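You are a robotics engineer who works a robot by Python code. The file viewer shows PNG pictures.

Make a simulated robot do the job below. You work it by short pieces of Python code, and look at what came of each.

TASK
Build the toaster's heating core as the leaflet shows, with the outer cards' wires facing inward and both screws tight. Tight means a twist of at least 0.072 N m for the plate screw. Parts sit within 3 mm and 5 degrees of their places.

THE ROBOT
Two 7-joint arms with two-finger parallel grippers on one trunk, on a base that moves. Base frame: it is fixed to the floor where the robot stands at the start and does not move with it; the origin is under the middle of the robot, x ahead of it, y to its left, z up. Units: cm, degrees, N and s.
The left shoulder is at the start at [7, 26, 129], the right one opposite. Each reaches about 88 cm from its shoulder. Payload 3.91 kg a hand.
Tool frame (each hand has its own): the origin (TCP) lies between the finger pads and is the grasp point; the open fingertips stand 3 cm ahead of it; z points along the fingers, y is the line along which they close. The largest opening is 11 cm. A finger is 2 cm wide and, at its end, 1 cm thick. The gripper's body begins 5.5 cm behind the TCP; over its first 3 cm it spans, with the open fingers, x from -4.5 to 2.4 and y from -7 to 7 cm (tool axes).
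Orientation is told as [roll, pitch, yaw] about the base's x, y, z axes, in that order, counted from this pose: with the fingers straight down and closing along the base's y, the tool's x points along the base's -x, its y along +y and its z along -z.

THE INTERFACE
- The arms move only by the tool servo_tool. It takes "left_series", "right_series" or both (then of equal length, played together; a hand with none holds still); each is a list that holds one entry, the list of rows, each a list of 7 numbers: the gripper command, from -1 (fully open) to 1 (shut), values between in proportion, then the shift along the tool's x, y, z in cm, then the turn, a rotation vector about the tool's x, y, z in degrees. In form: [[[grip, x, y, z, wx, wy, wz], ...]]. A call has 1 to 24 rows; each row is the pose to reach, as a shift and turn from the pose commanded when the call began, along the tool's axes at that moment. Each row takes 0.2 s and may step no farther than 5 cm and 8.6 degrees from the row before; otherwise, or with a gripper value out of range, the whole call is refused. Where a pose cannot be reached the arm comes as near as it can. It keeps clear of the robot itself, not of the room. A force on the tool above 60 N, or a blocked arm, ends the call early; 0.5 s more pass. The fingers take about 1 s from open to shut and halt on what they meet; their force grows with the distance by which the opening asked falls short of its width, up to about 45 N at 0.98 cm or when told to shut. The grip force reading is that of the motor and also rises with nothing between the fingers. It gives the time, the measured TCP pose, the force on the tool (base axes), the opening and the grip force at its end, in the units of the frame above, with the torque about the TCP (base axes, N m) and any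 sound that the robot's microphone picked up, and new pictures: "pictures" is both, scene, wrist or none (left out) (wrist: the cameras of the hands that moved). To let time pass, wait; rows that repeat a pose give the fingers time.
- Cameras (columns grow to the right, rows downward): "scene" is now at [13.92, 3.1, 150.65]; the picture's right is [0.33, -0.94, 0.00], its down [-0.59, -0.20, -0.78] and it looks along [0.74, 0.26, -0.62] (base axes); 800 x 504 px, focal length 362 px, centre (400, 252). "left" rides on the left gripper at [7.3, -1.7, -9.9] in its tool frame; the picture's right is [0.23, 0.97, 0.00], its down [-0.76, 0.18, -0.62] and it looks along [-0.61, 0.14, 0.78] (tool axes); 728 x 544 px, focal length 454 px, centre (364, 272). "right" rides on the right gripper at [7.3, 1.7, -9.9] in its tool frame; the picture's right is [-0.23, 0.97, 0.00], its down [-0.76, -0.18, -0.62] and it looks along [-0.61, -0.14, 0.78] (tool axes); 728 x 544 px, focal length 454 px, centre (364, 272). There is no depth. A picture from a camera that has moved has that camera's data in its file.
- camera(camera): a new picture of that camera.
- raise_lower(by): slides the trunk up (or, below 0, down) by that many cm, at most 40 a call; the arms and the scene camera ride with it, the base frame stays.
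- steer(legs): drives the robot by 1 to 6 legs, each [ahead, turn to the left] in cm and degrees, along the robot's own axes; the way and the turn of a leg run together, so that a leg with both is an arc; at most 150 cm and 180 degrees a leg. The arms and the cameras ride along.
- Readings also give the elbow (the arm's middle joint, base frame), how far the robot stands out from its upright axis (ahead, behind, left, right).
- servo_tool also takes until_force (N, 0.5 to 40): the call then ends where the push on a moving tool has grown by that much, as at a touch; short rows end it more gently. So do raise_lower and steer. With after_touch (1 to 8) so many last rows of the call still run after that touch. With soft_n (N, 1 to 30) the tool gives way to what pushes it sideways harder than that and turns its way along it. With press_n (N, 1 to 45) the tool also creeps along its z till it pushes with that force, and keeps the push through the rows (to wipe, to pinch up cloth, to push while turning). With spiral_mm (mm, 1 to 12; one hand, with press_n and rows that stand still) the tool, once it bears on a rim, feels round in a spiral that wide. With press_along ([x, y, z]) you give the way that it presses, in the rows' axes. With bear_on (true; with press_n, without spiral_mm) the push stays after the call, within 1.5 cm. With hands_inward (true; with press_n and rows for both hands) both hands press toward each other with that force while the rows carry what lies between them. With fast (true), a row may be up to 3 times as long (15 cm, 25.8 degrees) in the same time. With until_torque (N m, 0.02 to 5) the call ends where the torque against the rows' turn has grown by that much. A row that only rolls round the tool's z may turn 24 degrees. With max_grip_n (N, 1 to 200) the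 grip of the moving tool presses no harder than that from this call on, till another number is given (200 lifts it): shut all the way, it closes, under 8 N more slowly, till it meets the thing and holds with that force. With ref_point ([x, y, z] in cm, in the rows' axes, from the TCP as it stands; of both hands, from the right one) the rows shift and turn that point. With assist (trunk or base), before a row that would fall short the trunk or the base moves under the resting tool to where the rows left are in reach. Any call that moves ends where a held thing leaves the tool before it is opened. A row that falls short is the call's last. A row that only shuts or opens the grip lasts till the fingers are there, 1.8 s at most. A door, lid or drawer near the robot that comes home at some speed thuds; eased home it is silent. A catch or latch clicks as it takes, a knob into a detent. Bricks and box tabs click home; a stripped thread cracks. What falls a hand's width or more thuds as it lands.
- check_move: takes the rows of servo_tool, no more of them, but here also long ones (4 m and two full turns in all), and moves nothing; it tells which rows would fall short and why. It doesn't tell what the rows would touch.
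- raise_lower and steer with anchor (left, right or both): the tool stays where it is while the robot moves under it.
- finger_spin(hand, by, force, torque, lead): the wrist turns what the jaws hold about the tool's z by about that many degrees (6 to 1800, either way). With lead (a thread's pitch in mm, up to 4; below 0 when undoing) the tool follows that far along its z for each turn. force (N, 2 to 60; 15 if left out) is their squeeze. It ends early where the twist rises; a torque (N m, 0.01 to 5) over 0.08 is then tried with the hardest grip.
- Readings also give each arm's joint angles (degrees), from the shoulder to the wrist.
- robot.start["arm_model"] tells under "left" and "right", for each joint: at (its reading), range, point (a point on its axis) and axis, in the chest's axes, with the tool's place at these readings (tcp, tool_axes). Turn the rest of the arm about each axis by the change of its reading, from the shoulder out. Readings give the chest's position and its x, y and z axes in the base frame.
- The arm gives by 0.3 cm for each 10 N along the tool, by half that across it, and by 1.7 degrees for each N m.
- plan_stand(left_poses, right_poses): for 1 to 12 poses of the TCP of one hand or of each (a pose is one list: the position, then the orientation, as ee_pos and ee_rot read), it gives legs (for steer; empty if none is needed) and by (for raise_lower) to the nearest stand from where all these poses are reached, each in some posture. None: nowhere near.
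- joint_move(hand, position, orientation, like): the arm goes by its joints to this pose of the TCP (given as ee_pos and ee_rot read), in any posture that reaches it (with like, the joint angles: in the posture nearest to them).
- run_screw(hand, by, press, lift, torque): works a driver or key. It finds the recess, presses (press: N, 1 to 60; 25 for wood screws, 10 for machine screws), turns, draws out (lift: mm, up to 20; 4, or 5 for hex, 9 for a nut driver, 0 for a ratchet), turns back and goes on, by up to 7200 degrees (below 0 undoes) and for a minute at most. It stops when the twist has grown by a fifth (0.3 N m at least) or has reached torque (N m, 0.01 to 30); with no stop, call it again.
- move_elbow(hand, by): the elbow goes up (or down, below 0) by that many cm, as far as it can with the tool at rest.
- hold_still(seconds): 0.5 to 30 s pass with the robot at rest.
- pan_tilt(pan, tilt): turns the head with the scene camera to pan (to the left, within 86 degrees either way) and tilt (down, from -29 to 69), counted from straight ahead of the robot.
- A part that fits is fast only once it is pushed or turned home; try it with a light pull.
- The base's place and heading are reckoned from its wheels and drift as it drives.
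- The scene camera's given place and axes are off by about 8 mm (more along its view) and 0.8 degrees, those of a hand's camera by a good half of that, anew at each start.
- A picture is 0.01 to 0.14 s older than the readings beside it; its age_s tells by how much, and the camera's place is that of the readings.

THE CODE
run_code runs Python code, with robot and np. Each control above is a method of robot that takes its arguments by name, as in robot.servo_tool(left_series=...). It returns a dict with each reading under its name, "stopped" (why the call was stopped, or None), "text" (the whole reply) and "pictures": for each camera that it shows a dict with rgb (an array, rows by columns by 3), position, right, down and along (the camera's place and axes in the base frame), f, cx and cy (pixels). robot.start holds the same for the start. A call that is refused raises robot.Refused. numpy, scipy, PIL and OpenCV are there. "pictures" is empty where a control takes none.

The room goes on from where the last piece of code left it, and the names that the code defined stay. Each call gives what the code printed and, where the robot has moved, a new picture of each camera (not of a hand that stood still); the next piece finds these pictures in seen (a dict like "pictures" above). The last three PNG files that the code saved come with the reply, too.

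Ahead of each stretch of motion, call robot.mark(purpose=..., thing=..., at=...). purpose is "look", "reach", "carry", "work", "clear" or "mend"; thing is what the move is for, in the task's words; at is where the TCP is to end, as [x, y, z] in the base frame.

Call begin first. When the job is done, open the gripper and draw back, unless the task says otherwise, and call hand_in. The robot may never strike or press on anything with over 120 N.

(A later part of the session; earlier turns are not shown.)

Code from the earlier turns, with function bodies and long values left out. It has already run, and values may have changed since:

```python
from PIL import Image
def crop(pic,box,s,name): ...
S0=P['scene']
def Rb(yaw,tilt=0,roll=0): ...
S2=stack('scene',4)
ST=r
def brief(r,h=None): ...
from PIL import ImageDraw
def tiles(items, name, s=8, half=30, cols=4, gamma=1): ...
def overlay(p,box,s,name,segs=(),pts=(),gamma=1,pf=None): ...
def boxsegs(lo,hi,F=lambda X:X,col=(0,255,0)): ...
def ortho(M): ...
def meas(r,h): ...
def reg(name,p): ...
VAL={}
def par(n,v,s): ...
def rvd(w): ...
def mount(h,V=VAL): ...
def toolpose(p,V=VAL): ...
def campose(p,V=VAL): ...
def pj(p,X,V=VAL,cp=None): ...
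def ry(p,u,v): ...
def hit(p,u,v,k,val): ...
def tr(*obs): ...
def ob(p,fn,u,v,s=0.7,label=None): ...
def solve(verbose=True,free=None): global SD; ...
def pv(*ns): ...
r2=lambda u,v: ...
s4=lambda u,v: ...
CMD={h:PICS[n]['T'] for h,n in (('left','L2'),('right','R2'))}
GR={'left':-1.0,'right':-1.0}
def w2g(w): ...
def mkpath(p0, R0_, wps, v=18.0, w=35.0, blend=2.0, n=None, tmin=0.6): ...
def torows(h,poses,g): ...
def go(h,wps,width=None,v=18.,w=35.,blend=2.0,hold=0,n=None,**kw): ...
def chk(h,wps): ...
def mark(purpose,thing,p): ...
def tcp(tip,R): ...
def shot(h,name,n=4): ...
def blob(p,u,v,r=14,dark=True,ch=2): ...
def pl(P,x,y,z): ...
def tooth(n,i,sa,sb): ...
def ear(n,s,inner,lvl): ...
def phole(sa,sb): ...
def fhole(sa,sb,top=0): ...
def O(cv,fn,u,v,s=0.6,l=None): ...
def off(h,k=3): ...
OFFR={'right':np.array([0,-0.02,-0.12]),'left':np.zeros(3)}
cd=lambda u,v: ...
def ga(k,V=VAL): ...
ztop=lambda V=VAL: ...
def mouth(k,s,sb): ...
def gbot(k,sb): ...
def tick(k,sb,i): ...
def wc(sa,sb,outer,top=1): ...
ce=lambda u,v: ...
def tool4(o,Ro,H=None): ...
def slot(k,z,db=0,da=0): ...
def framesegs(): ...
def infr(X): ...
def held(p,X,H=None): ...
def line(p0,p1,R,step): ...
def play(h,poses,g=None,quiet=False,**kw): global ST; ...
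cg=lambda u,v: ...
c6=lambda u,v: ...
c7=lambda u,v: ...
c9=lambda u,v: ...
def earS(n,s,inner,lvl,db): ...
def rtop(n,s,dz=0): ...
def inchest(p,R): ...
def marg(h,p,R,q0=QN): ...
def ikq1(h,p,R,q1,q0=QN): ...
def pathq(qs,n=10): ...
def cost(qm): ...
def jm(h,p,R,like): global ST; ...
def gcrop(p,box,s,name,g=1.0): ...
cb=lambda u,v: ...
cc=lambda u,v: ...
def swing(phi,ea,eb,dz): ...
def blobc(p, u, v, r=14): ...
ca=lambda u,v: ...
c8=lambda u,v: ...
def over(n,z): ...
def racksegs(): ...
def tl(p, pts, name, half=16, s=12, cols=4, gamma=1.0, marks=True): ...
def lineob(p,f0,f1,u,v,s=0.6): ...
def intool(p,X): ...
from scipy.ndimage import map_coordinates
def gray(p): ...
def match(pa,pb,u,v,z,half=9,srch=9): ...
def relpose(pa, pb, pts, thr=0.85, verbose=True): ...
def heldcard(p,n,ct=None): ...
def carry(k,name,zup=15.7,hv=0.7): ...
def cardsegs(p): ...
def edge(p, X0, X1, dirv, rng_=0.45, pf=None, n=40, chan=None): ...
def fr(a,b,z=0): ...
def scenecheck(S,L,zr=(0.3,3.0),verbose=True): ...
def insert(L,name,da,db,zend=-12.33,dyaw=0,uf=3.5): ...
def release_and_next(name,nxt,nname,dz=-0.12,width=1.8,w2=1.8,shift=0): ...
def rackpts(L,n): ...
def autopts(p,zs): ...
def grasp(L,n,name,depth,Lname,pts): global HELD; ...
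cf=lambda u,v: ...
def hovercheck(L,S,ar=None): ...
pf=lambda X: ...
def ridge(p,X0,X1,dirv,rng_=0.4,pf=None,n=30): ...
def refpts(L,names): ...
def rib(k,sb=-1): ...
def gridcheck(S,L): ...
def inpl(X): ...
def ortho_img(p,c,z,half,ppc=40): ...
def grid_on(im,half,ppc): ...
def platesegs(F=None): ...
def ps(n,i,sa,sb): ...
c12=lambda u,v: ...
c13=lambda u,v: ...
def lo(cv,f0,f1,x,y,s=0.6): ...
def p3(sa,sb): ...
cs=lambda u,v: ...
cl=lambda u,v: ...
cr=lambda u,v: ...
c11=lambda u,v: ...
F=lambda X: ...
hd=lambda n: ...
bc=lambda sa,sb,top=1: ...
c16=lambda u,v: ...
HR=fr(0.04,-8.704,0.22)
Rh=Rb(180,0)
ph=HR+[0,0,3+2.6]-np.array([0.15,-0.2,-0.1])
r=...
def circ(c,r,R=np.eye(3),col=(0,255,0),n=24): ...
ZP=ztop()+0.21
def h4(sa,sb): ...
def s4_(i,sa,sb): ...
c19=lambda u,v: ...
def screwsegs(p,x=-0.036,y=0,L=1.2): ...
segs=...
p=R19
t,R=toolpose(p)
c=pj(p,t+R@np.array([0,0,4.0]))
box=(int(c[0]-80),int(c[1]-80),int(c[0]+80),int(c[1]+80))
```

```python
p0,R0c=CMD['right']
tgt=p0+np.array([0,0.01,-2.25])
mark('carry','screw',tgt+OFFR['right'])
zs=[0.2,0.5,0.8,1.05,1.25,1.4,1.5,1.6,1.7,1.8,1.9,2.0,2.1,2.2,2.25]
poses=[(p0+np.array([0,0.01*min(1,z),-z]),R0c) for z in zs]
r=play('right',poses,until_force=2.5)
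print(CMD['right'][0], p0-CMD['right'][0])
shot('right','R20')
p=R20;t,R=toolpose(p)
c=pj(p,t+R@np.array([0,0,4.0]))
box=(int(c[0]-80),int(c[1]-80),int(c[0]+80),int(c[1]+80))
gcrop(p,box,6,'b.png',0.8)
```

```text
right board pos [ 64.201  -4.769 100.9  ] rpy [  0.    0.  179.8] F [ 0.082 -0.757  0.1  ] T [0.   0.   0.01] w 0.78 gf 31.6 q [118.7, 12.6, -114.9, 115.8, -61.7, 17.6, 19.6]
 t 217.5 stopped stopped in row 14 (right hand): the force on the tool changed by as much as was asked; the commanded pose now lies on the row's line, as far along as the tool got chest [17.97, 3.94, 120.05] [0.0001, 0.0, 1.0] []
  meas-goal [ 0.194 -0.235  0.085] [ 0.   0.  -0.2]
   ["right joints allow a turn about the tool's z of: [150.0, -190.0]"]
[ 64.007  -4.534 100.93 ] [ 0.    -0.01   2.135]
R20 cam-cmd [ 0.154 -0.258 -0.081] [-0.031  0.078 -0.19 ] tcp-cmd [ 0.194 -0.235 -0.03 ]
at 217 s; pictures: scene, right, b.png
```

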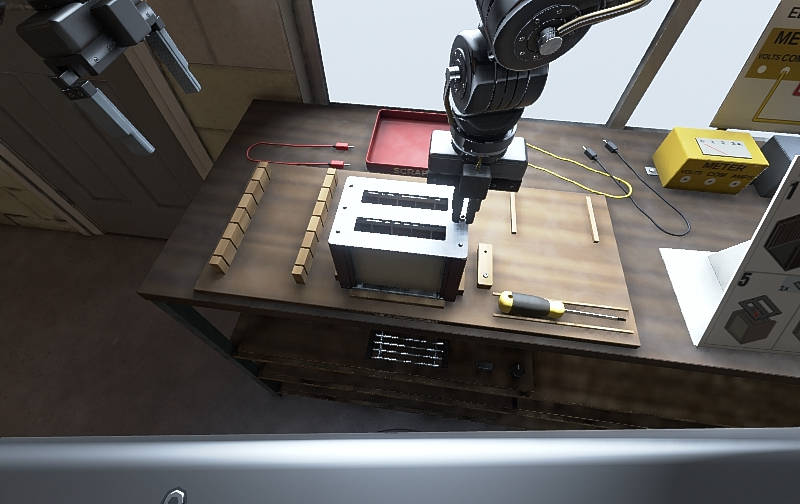

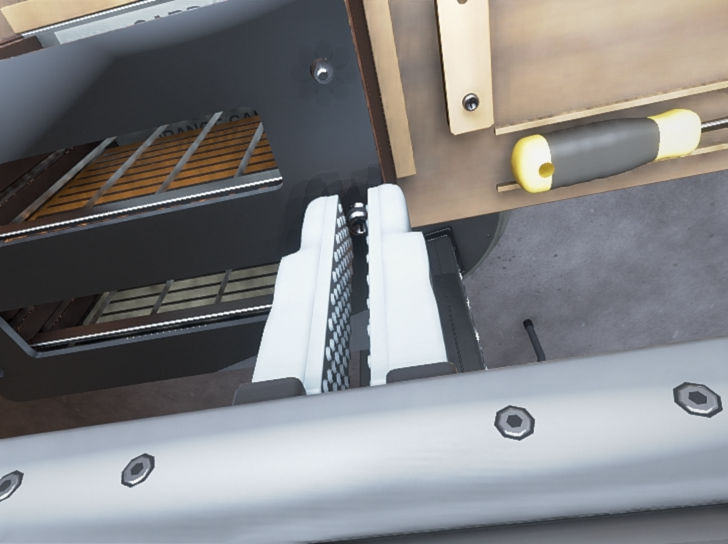

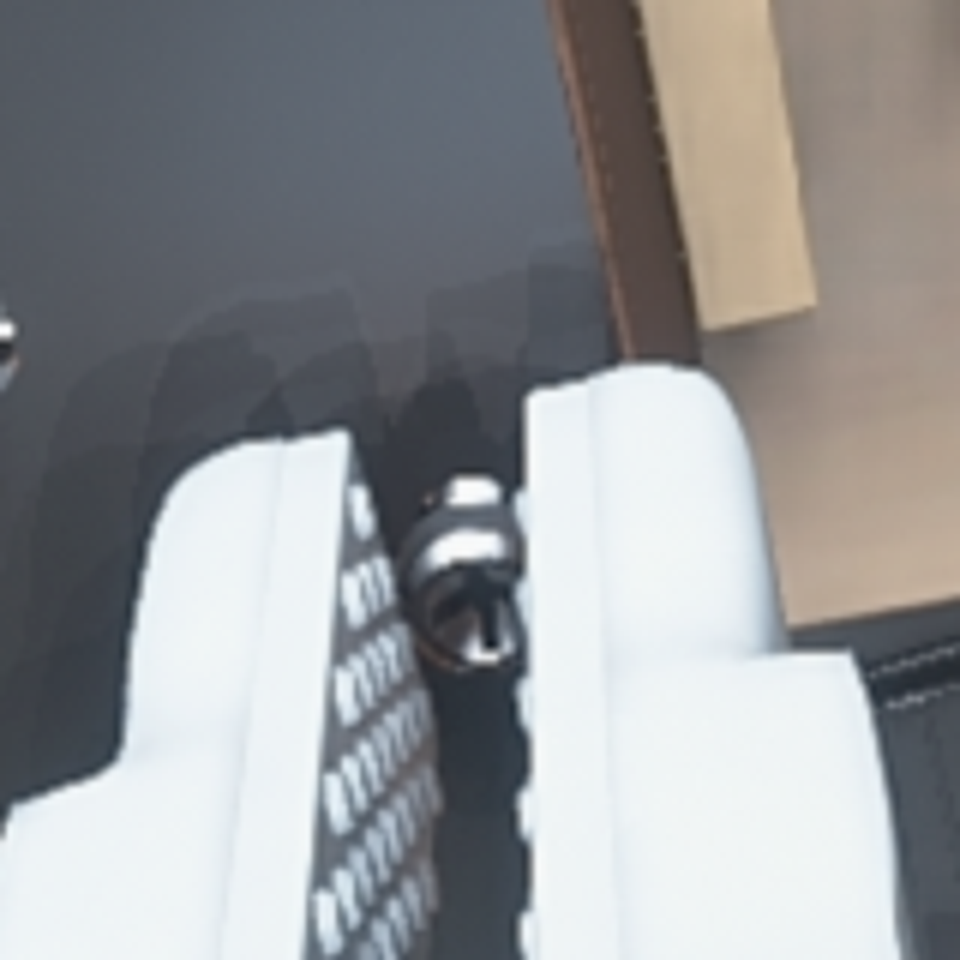

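```python
names=[k for k,v in globals().items() if isinstance(v,dict) and 'rgb' in v and k.startswith('S')]
print(names)
ims=[np.array(Image.fromarray(globals()[k]['rgb']).resize((320,202))) for k in names[:12]]
while len(ims)%4: ims.append(np.zeros_like(ims[0]))
Image.fromarray(np.vstack([np.hstack(ims[i:i+4]) for i in range(0,len(ims),4)])).save('a.png')
import os;print(sorted(os.listdir('.')))
```

```text
['S0', 'S1', 'S1b', 'S2', 'S3', 'S4', 'S5', 'S6', 'S7', 'S8', 'S9', 'S10', 'S11', 'S12', 'S13', 'S14', 'S15', 'S16', 'S17', 'S18', 'S19', 'S20', 'S21']
['.link', '.mark', '.new', '.shown', 'a.png', 'b.png', 'c.png', 'now.json', 'pics', 'printed.txt']
at 217 s; pictures: a.png
```

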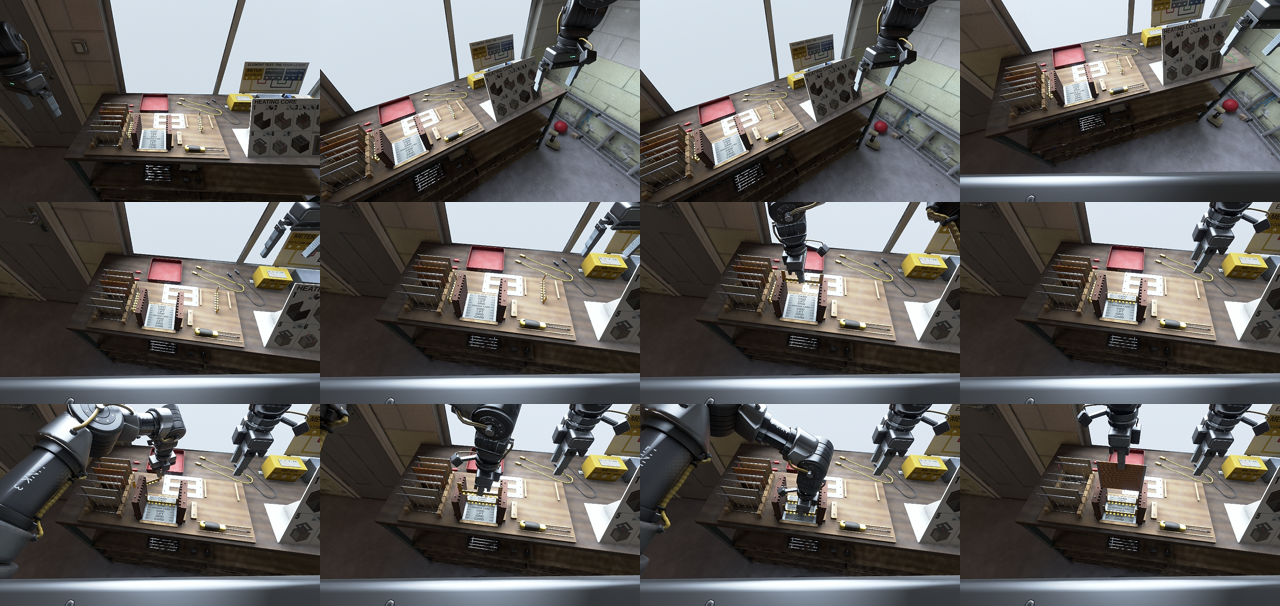

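```python
gcrop(S2,(490,30,690,220),6,'a.png',0.6)
gcrop(S0,(610,225,800,410),6,'b.png',0.6)
```

```text
at 217 s; pictures: a.png, b.png
```

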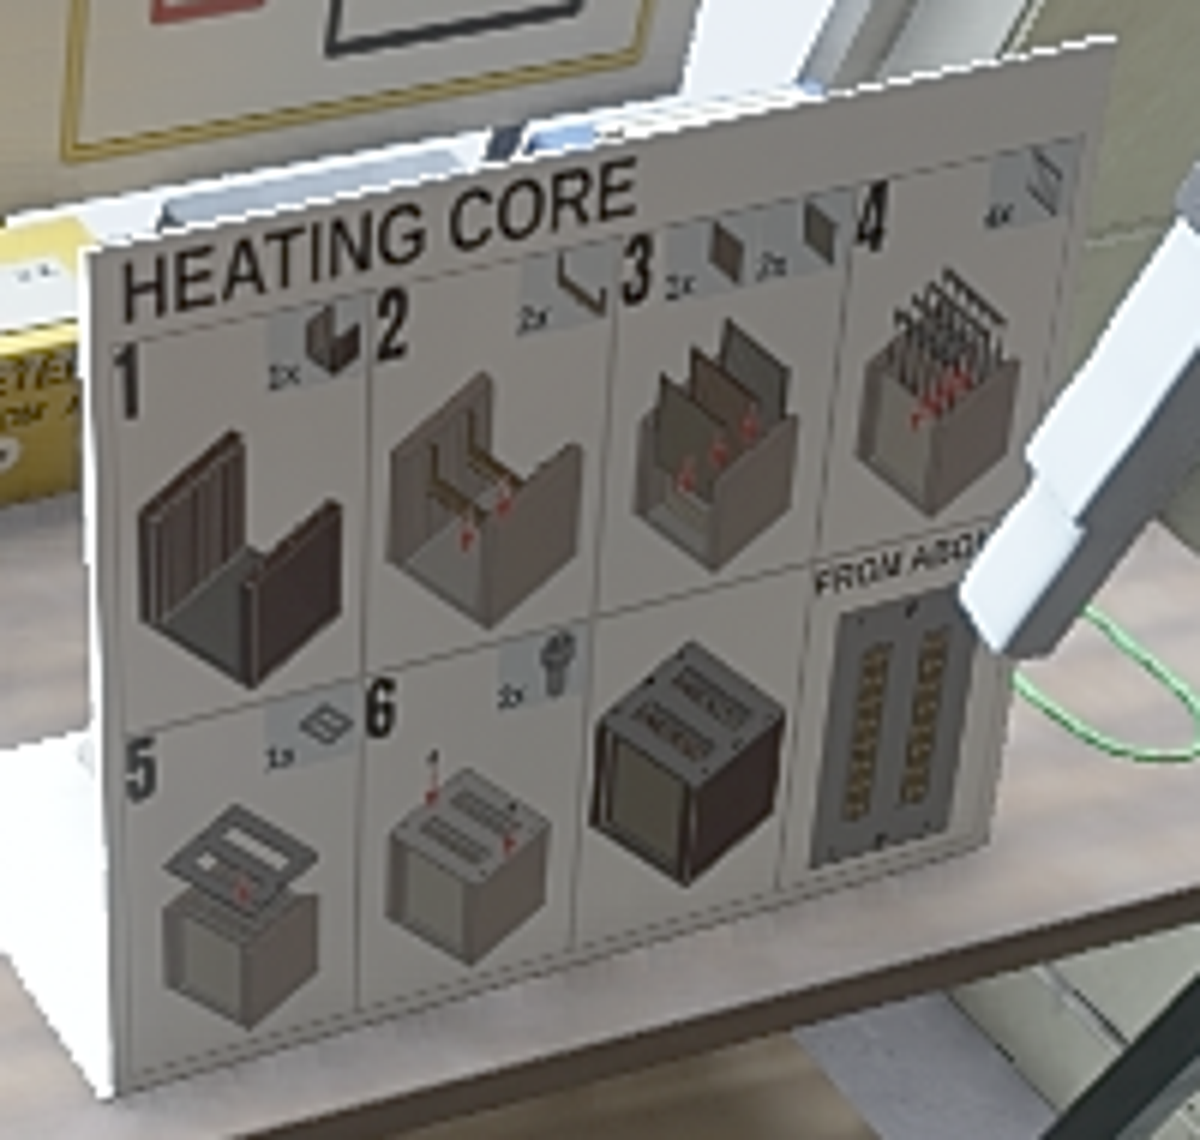

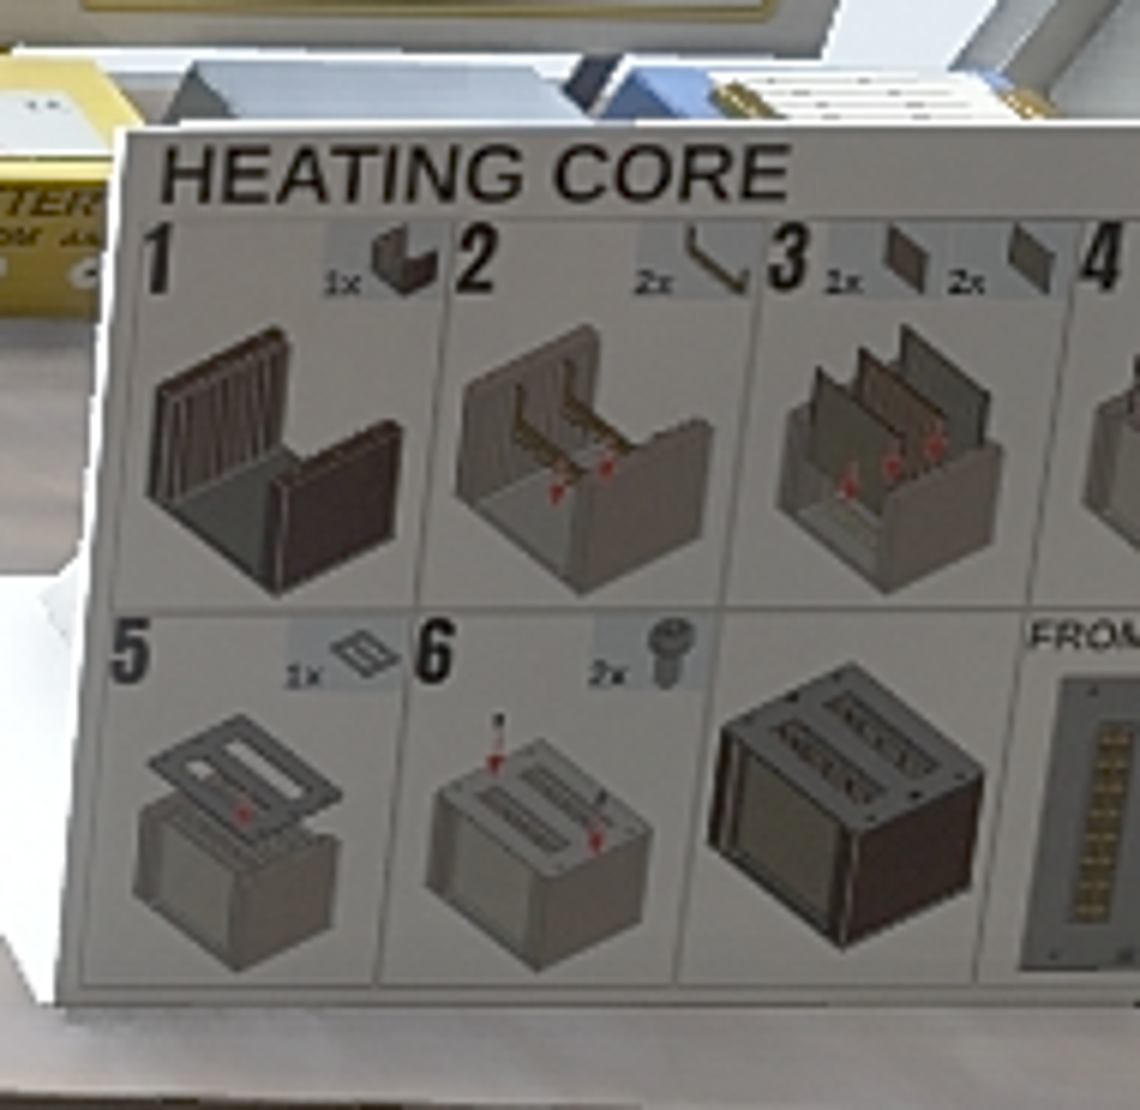

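```python
mark('work','screw',CMD['right'][0]+OFFR['right']+np.array([0,0,-0.16]))
r=robot.finger_spin(hand='right',by=720,force=15,torque=0.11,lead=0.8)
ST=r;brief(r,'right')
print([l for l in r['text'].split('\n') if not l.startswith(('left_','right_','time_s','trunk','robot x','stands','chest','head'))])
m=meas(r,'right');CMD['right']=(m[0]-np.array([0.19,-0.23,-0.05]),m[1]);GR['right']=w2g(r['right_width'])
shot('right','R21')
p=R21;t,R=toolpose(p)
c=pj(p,t+R@np.array([0,0,4.0]))
box=(int(c[0]-80),int(c[1]-80),int(c[0]+80),int(c[1]+80))
gcrop(p,box,6,'b.png',0.8)
```

```text
right board pos [ 64.124  -4.746 100.74 ] rpy [ -0.2  -0.3 179.3] F [ 0.066 -0.125 -0.1  ] T [-0.009 -0.029 -0.01 ] w 1.48 gf 0.1 q [104.8, 16.0, -95.1, 114.2, -82.9, 12.8, 17.1]
 t 260.9 stopped None chest [17.98, 3.96, 120.05] [0.0002, 0.0002, 1.0] []
['fingers rolled: 720.0', 'strokes: 6']
R21 cam-cmd [ 0.261 -0.243 -0.116] [-0.009 -0.081  0.118] tcp-cmd [ 0.19 -0.23 -0.05]
at 261 s; pictures: scene, right, b.png
```

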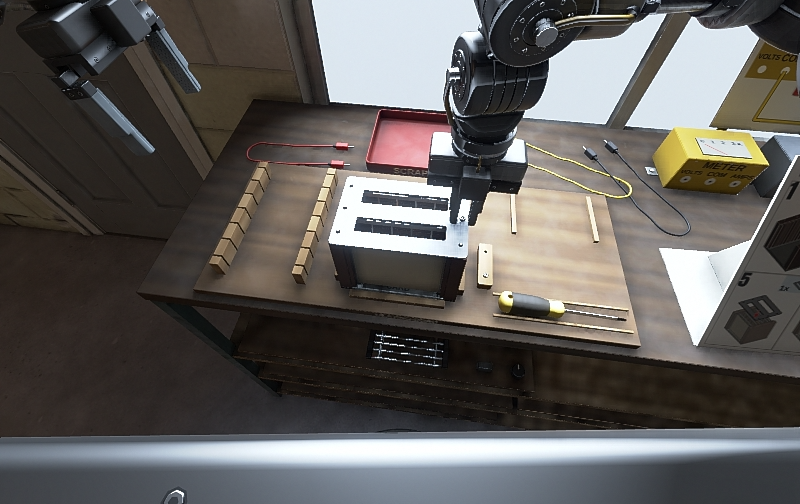

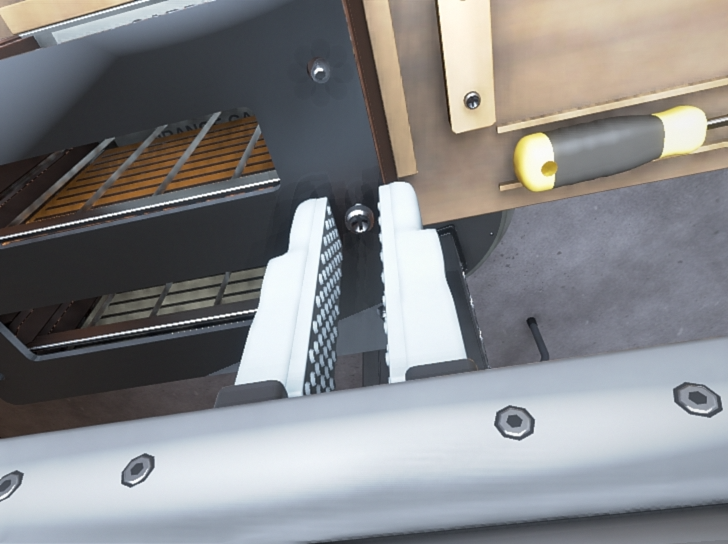

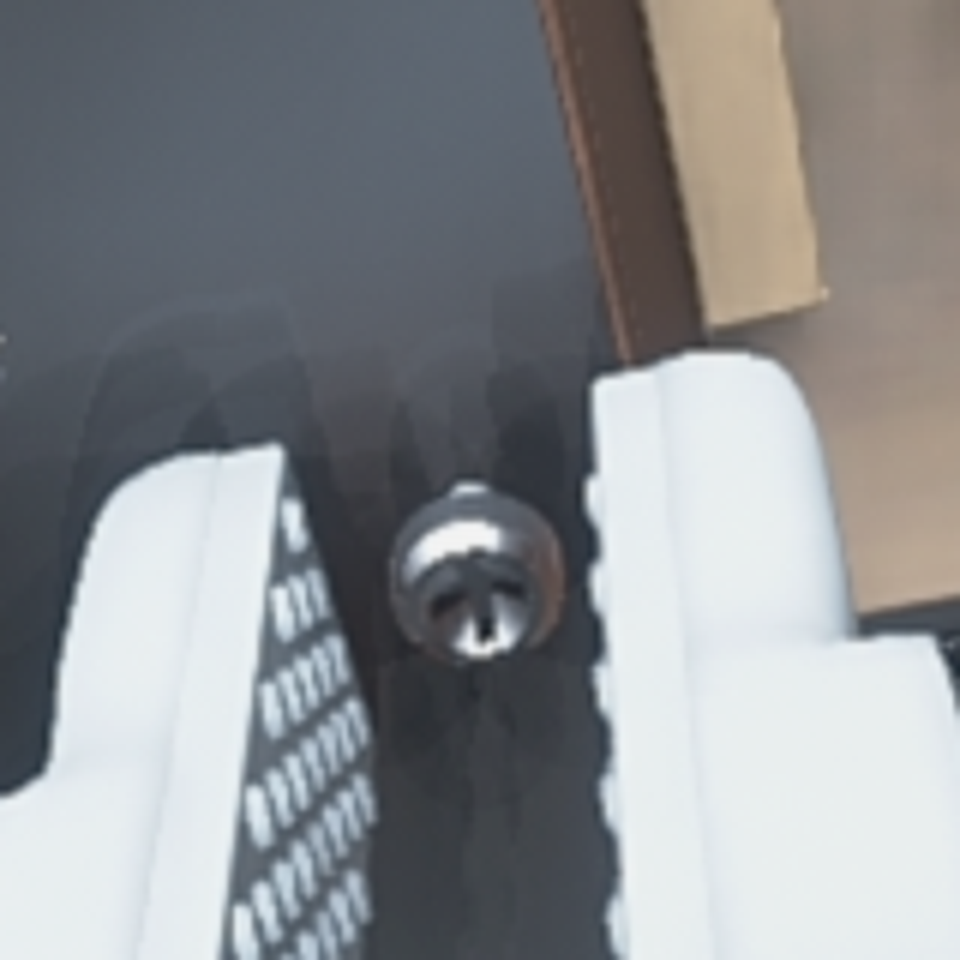

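```python
ZP=97.355
# features on plate level in R19
pts=[(327,50,ZP+0.3),(290,153,ZP),(270,86,ZP),(22,340,ZP+0.3),(60,320,ZP),(25,283,ZP),(465,90,85.9),(448,120,85.2),(486,115,85.2),(537,156,87.0),(495,175,84.0),(492,120,84.0),(412,160,85)]
for p in (R20,R21):
    relpose(R19,p,pts)
t,R=toolpose(R19);H=t+R@np.array([-0.034,-0.021,5.63]);print('hole',H)
for p in (R19,R20,R21):
    t,R=toolpose(p);print(p['name'],t,intool(p,H))
def scr(H,dz):
    I=np.eye(3)
    return circ(H+[0,0,dz],0.45,I,(255,0,0))+circ(H+[0,0,dz+0.32],0.38,I,(255,0,0))+circ(H,0.3,I,(255,255,0))
ims=[]
for p,dz in((R20,0.5),(R21,0.34)):
    c=pj(p,H+[0,0,0.3]);box=(int(c[0]-30),int(c[1]-30),int(c[0]+30),int(c[1]+30))
    overlay(p,box,10,'c.png',scr(H,dz),pf=lambda X:pj(p,X),gamma=0.8);ims.append(np.array(Image.open('c.png')))
Image.fromarray(np.hstack(ims)).save('c.png')
```

```text
10 matches [np.float64(0.97), np.float64(0.9), np.float64(0.95), np.float64(0.98), np.float64(0.99), np.float64(0.98), np.float64(1.0), np.float64(0.98), np.float64(0.98), np.float64(1.0)] res [-1.  -0.8 -0.1  0.   0.6  0.2  0.3  0.4  0.   0.2  0.2  0.3  0.   0.1 -0.2 -0.1 -0.1 -0.   0.3 -0.3] 
 e [ 0.064 -0.048  0.192 -0.072  0.068  0.116] +- [0.019 0.018 0.035]
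10 matches [np.float64(0.98), np.float64(0.9), np.float64(0.93), np.float64(0.98), np.float64(1.0), np.float64(0.98), np.float64(0.99), np.float64(0.98), np.float64(0.98), np.float64(0.97)] res [-0.7 -0.6 -0.   0.   0.5  0.2  0.3  0.4  0.1  0.1  0.2  0.4 -0.1  0.1  0.  -0.3 -0.  -0.  -0.  -0.1] 
 e [ 0.018 -0.097  0.156 -0.063  0.045  0.139] +- [0.017 0.017 0.037]
hole [64.169 -4.75  97.352]
R19 [ 64.214  -4.768 102.982] [-0.034 -0.021  5.63 ]
R20 [ 64.245  -4.828 101.067] [-0.07  -0.084  3.715]
R21 [ 64.178  -4.849 100.863] [ 0.009 -0.09   3.51 ]
at 261 s; pictures: c.png
```

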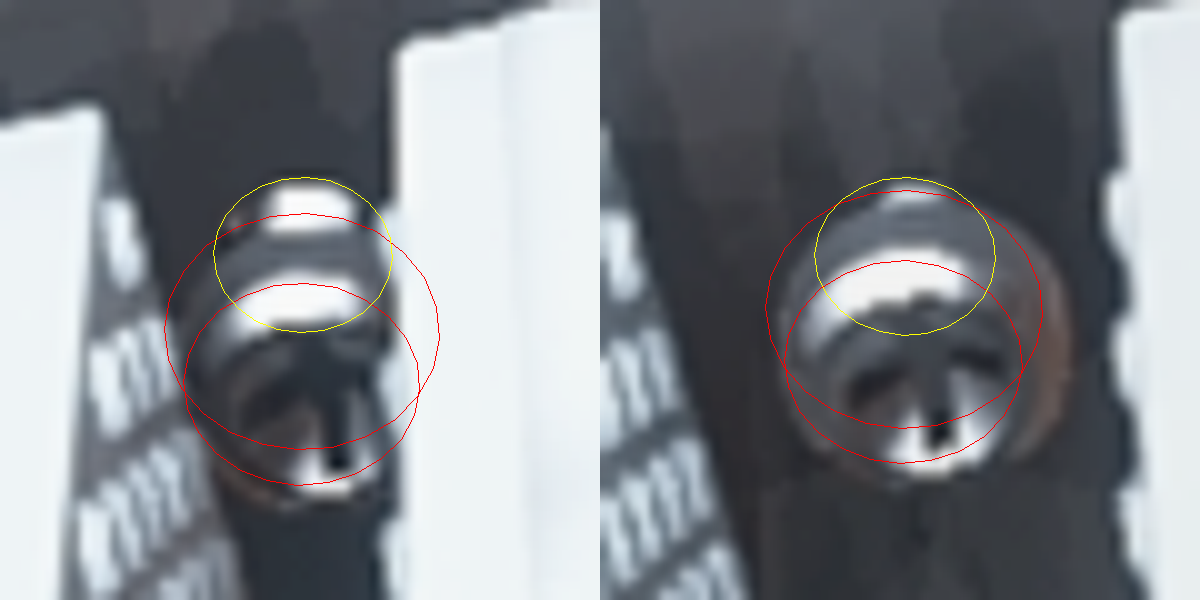

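```python
def spin(by,lead,torque=0.11,force=15,name=None):
    global ST
    r=robot.finger_spin(hand='right',by=by,force=force,torque=torque,lead=lead)
    ST=r;brief(r,'right')
    print([l for l in r['text'].split('\n') if not l.startswith(('left_','right_','time_s','trunk','robot x','stands','chest','head'))])
    m=meas(r,'right');CMD['right']=(m[0]-np.array([0.19,-0.23,-0.05]),m[1]);GR['right']=w2g(r['right_width'])
    p=shot('right',name);t,R=toolpose(p)
    c=pj(p,t+R@np.array([0,0,3.2]))
    box=(int(c[0]-60),int(c[1]-60),int(c[0]+60),int(c[1]+60))
    gcrop(p,box,8,'b.png',0.8)
    return r
mark('work','screw',CMD['right'][0]+OFFR['right']+np.array([0,0,-0.35]))
r=spin(1800,0.7,name='R22')
```

```text
right board pos [ 64.154  -4.786 100.57 ] rpy [  0.   -0.2 143.1] F [ 0.465 -0.874  0.8  ] T [0.015 0.016 0.05 ] w 1.47 gf 0.1 q [104.3, 15.9, -94.6, 114.2, -83.7, 12.3, 53.3]
 t 333.9 stopped None chest [17.98, 3.96, 120.01] [0.0001, 0.0002, 1.0] []
['fingers rolled: 877.0', 'strokes: 10']
R22 cam-cmd [ 0.285 -0.214 -0.039] [-0.145 -0.122  0.04 ] tcp-cmd [ 0.19 -0.23 -0.05]
at 334 s; pictures: scene, right, b.png
```

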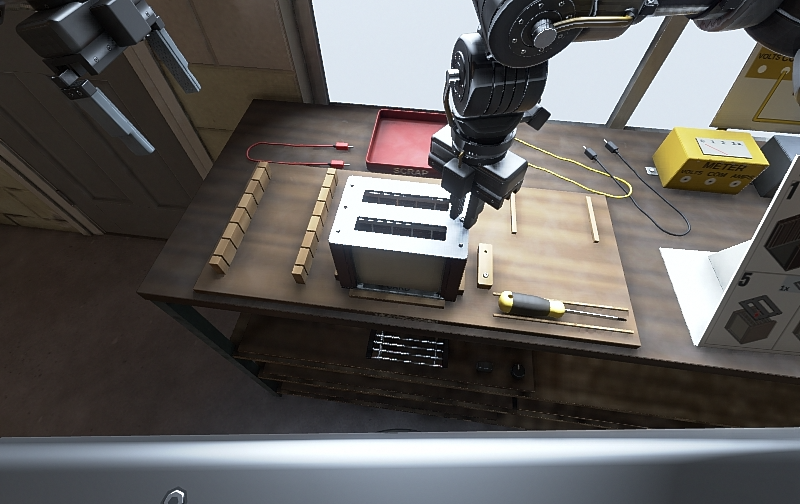

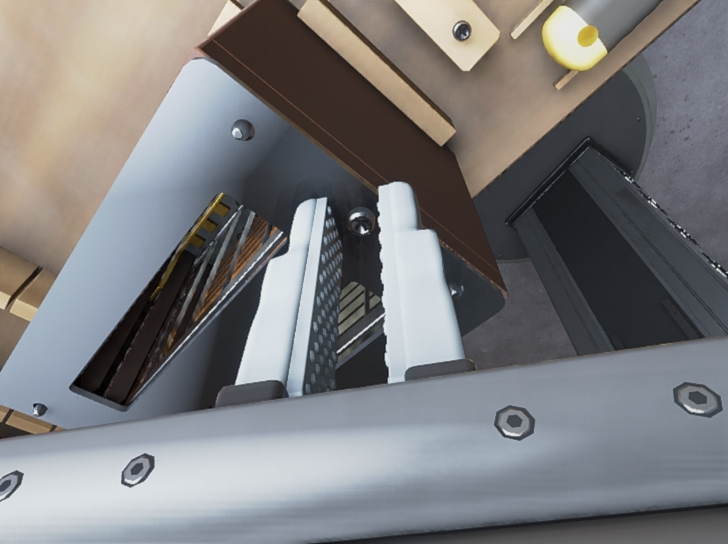

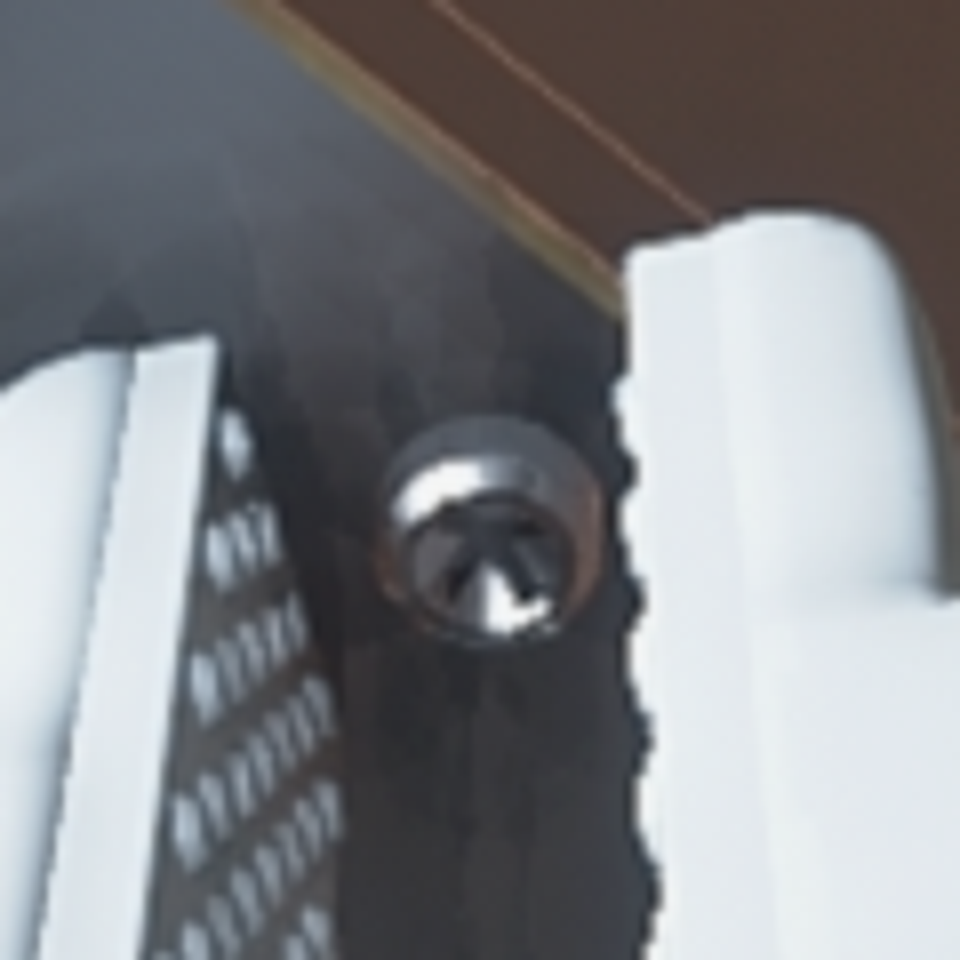

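```python
print(ST['text']);print({k:v for k,v in ST.items() if k not in('text','pictures')}.keys())
p=R22
for k in ['hsf']:
    pass
print([ (sa,sb,np.round(h4(sa,sb)(VAL),2)) for sa in(-1,0,1) for sb in (-1,1)])
t,R=toolpose(p);print(t,intool(p,H))
segs=[]
for sa in(-1,1):
    for sb in(-1,1):
        X=h4(sa,sb)(VAL);X=np.array([X[0],X[1],ZP]);segs+=circ(X,0.36,np.eye(3),(0,255,0))
overlay(p,(0,0,728,440),2,'a.png',segs+scr(H,0.2),pf=lambda X:pj(p,X),gamma=0.8)
```

```text
time_s: 333.9
left_ee_pos: [51.64, 50.31, 114.1]
left_ee_rot: [-0.4, -11.9, -72.9]
left_contact_force: [0.2, -0.2, -0.4]
left_mean force: [0.09, -0.02, 0.14]
left_ft_torque: [0.01, -0.01, 0.01]
left_width: 10.99
left_grip_force: 0.0
left_joint angles: [132.9, 39.2, -119.1, 103.2, -71.8, 38.6, 56.0]
left_elbow: [25.46, 60.47, 139.83]
right_ee_pos: [62.75, 14.18, 100.57]
right_ee_rot: [0.0, -0.2, 160.1]
right_contact_force: [0.7, -0.7, 0.8]
right_mean force: [-0.2, 0.07, 0.32]
right_ft_torque: [0.01, 0.02, 0.05]
right_width: 1.47
right_grip_force: 0.1
right_joint angles: [104.3, 15.9, -94.6, 114.2, -83.7, 12.3, 53.3]
right_elbow: [71.08, -8.18, 128.86]
trunk travel left (down, up): [-71.1, 22.9]
robot x, y, heading: [17.82, 3.9, 25.0]
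stands out: [57.5, 28.4, 55.9, 39.4]
chest position: [17.98, 3.96, 120.01]
chest axes: [[0.9059, 0.4234, -0.0002], [-0.4234, 0.9059, -0.0001], [0.0001, 0.0002, 1.0]]
head pan, tilt: [-0.1, 57.0]
fingers rolled: 877.0
strokes: 10
dict_keys(['stopped', 'time_s', 'left_ee_pos', 'left_ee_rot', 'left_contact_force', 'left_mean force', 'left_ft_torque', 'left_width', 'left_grip_force', 'left_joint angles', 'left_elbow', 'right_ee_pos', 'right_ee_rot', 'right_contact_force', 'right_mean force', 'right_ft_torque', 'right_width', 'right_grip_force', 'right_joint angles', 'right_elbow', 'trunk travel left (down, up)', 'robot x, y, heading', 'stands out', 'chest position', 'chest axes', 'head pan, tilt', 'fingers rolled', 'strokes'])
[(-1, -1, array([59.66, -4.73, 97.36])), (-1, 1, array([59.76, 12.68, 97.36])), (0, -1, array([64.17, -4.75, 97.36])), (0, 1, array([64.26, 12.66, 97.36])), (1, -1, array([68.67, -4.78, 97.36])), (1, 1, array([68.77, 12.63, 97.36]))]
[ 64.202  -4.778 100.575] [-0.037 -0.004  3.223]
at 334 s; pictures: a.png
```

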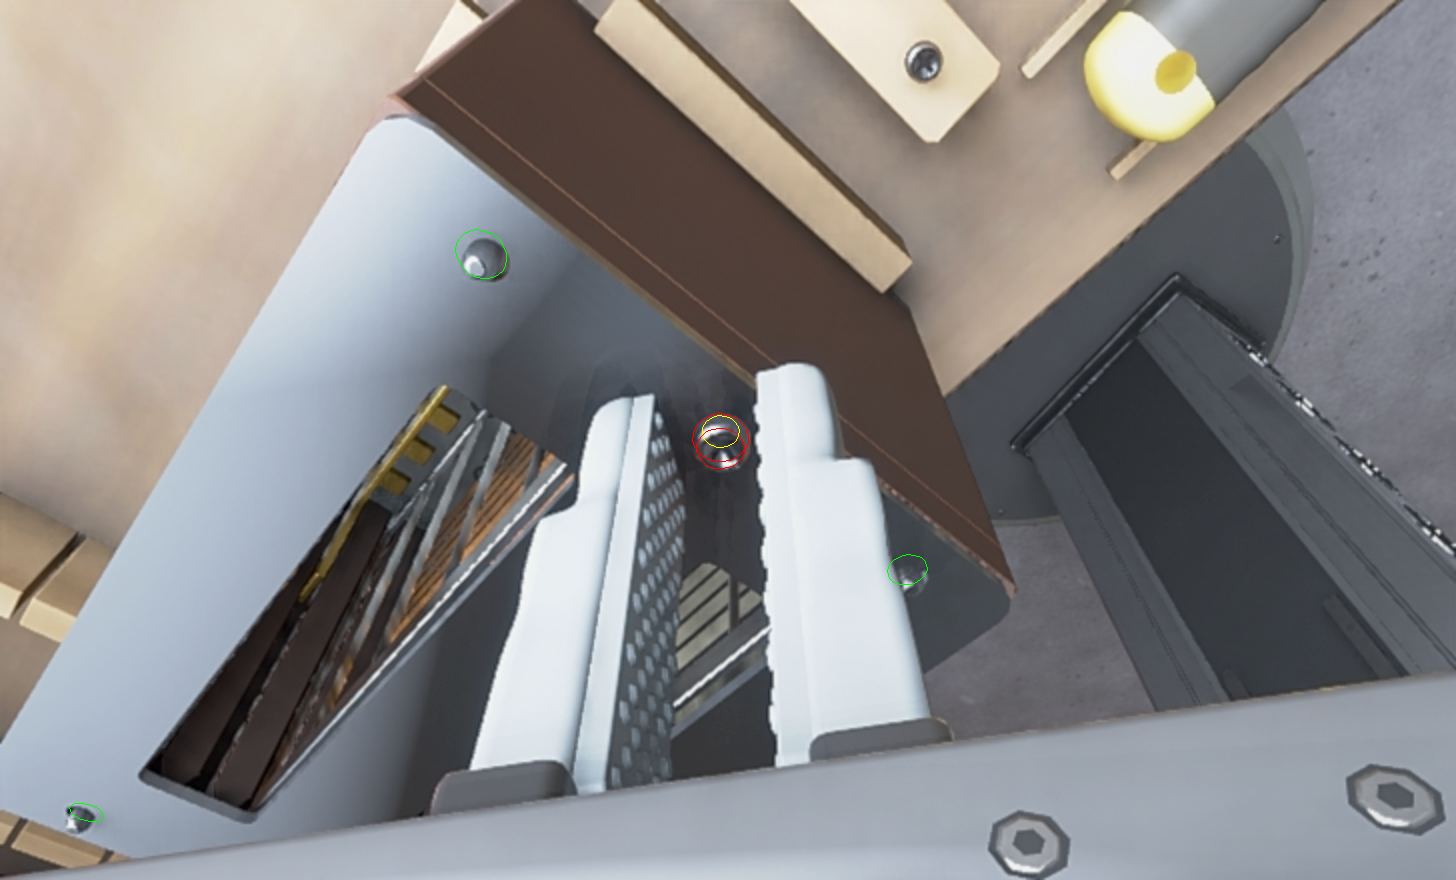

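```python
pts=[(290,153,ZP),(270,86,ZP),(60,320,ZP),(25,283,ZP),(465,90,85.6),(448,120,85.2),(486,115,85.2),(537,156,87.0),(495,175,84.0),(492,120,84.0),(412,160,85),(327,50,ZP+0.2)]
for u,v,z in pts:
    X=hit(R19,u,v,2,z);print((u,v),X.round(2),pj(R22,X).round(0))
p=R22
c=pj(p,H+[0,0,0.3]);box=(int(c[0]-30),int(c[1]-30),int(c[0]+30),int(c[1]+30))
overlay(p,box,10,'c.png',scr(H,0.2),pf=lambda X:pj(p,X),gamma=0.8);a=np.array(Image.open('c.png'))
X=h4(-1,-1)(VAL);c=pj(p,X);box=(int(c[0]-30),int(c[1]-30),int(c[0]+30),int(c[1]+30))
overlay(p,box,10,'c.png',circ(X,0.3,np.eye(3),(0,255,0)),pf=lambda X:pj(p,X),gamma=0.8);b=np.array(Image.open('c.png'))
p=R21
X=h4(-1,-1)(VAL);c=pj(p,X);box=(int(c[0]-30),int(c[1]-30),int(c[0]+30),int(c[1]+30))
overlay(p,box,10,'c.png',circ(X,0.3,np.eye(3),(0,255,0)),pf=lambda X:pj(p,X),gamma=0.8);c_=np.array(Image.open('c.png'))
Image.fromarray(np.hstack([a,b,c_])).save('c.png')
L=shot('left','L47');print(pj(L,H),pj(L,h4(0,1)(VAL)))
Image.fromarray(L['rgb']).save('a.png')
```

```text
(290, 153) [65.81 -2.59 97.36] [281. 231.]
(270, 86) [68.12 -2.68 97.36] [221. 189.]
(60, 320) [60.39 10.37 97.36] [227. 449.]
(25, 283) [62.68 10.46 97.36] [185. 434.]
(465, 90) [ 62.7  -10.56  85.6 ] [462.  27.]
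(448, 120) [61.02 -9.46 85.2 ] [467.  68.]
(486, 115) [ 60.82 -11.73  85.2 ] [504.  33.]
(537, 156) [ 58.39 -14.22  87.  ] [590.  34.]
(495, 175) [ 56.04 -12.33  84.  ] [562.  82.]
(492, 120) [ 59.94 -12.31  84.  ] [518.  31.]
(412, 160) [58.85 -6.93 85.  ] [458. 130.]
(327, 50) [68.78 -4.78 97.56] [236. 127.]
L47 cam-cmd [ 0.223 -0.028  0.101] [0.093 0.259 0.213] tcp-cmd [0.093 0.014 0.1  ]
[298.734 355.247] [323.351 258.262]
at 334 s; pictures: c.png, a.png
```

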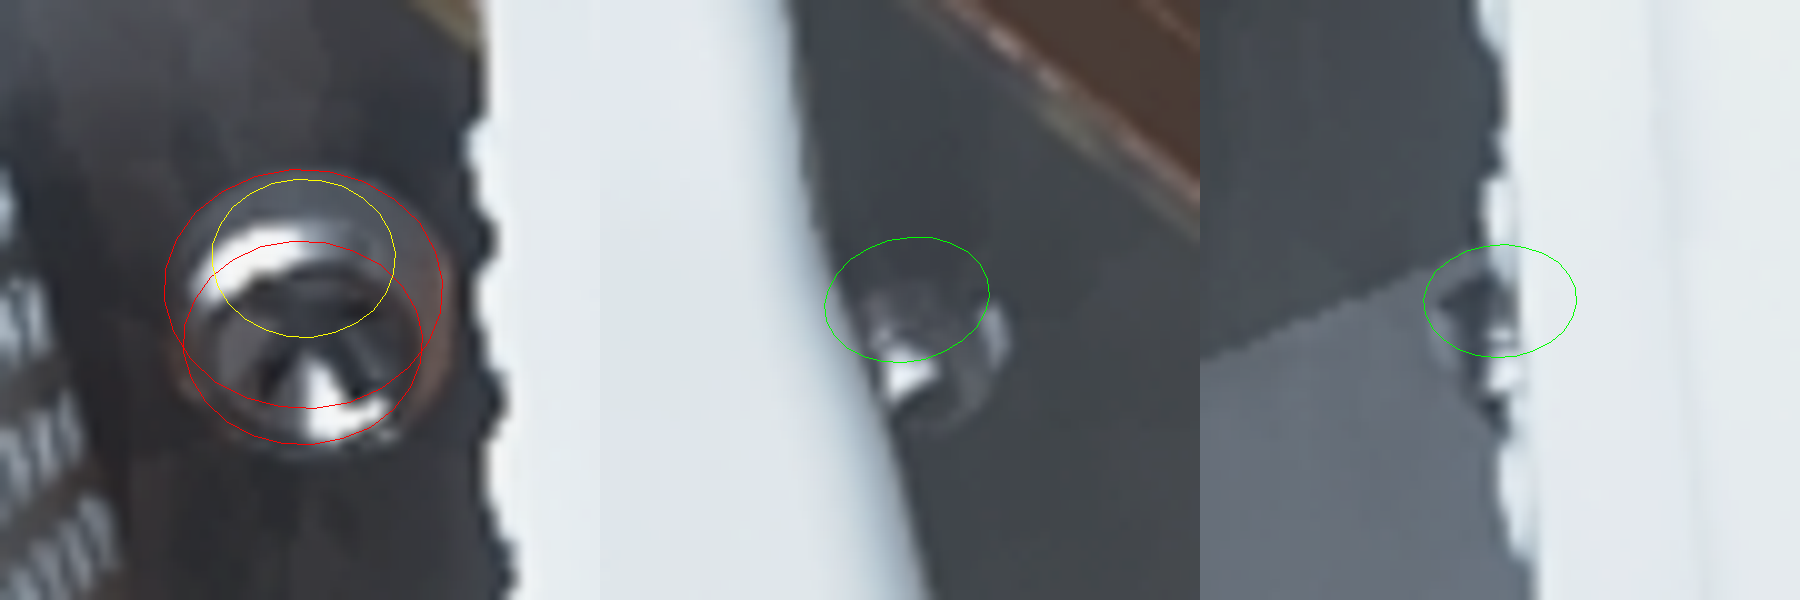

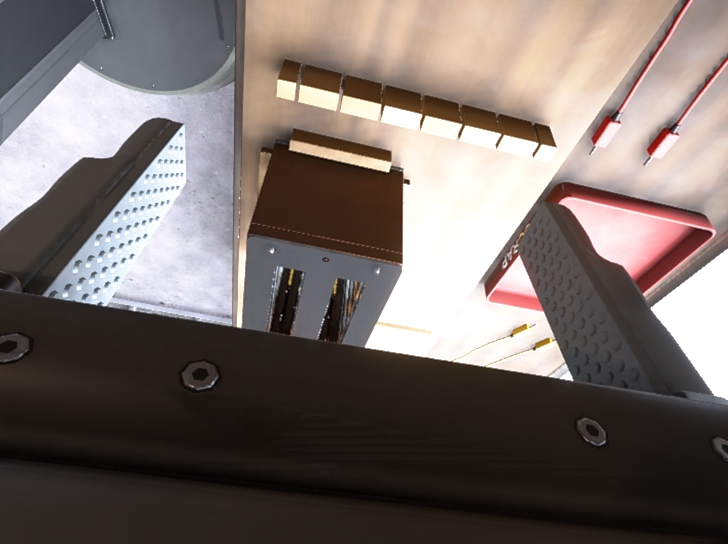

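```python
pts=[(290,153,ZP),(270,86,ZP),(25,283,ZP),(465,90,85.6),(448,120,85.2),(486,115,85.2),(537,156,87.0),(495,175,84.0),(492,120,84.0),(412,160,85),(327,50,ZP+0.1),(22,340,ZP+0.1)]
for u,v,z in pts:
    print((u,v,z),[np.round(x,2) for x in match(R19,R22,u,v,z)[2:]],[np.round(x,2) for x in match(R19,R21,u,v,z)[2:]])
# rectified views of the plate top
def rect(p,a0,a1,b0,b1,z,s=60):
    aa,bb=np.meshgrid(np.arange(a1,a0,-1/s),np.arange(b1,b0,-1/s),indexing='ij')
    q=pj(p,np.stack([aa,bb,np.full_like(aa,z)],-1))
    im=np.stack([map_coordinates(p['rgb'][...,k].astype(float),[q[...,1]-.5,q[...,0]-.5],order=3,mode='constant') for k in range(3)],-1)
    return (255*(np.clip(im,0,255)/255)**0.7).astype(np.uint8)
ims=[rect(p,57.5,71.5,-6.5,0.5,ZP,70) for p in (R19,R21,R22)]
im=Image.fromarray(np.hstack(ims));d=ImageDraw.Draw(im)
for a in (59.66,64.17,68.67): d.line([(0,(71.5-a)*70),(im.width,(71.5-a)*70)],fill=(0,255,0))
for i in range(3): x=i*ims[0].shape[1]+(0.5+4.75)*70;d.line([(x,0),(x,im.height)],fill=(0,255,0))
im.save('a.png')
```

```text
(290, 153, 97.355) [array([-0.31,  3.99]), np.float64(0.78)] [array([ 0.13, -0.22]), np.float64(0.9)]
(270, 86, 97.355) [array([8.37, 0.82]), np.float64(0.28)] [array([-7.48, -5.95]), np.float64(0.7)]
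(25, 283, 97.355) [array([11.17,  6.58]), np.float64(0.44)] [array([7.39, 8.28]), np.float64(0.75)]
(465, 90, 85.6) [array([-2.09,  3.54]), np.float64(0.91)] [array([-0.28, -0.29]), np.float64(0.98)]
(448, 120, 85.2) [array([-2.58,  3.35]), np.float64(0.99)] [array([-0.14, -0.06]), np.float64(1.0)]
(486, 115, 85.2) [array([-3.62,  4.37]), np.float64(0.87)] [array([-0.19, -0.45]), np.float64(0.99)]
(537, 156, 87.0) [array([-2.4 ,  3.65]), np.float64(0.95)] [array([ 0.06, -0.17]), np.float64(0.99)]
(495, 175, 84.0) [array([-2.79,  3.06]), np.float64(0.96)] [array([-0.04,  0.32]), np.float64(0.98)]
(492, 120, 84.0) [array([-3.02,  3.72]), np.float64(0.97)] [array([0.04, 0.05]), np.float64(0.98)]
(412, 160, 85) [array([-3.76,  3.89]), np.float64(0.97)] [array([0.05, 0.14]), np.float64(0.97)]
(327, 50, 97.455) [array([-2.83,  5.22]), np.float64(0.52)] [array([0.35, 1.23]), np.float64(0.98)]
(22, 340, 97.455) [array([10.24,  4.58]), np.float64(0.44)] [array([5.54, 1.24]), np.float64(0.73)]
at 334 s; pictures: a.png
```

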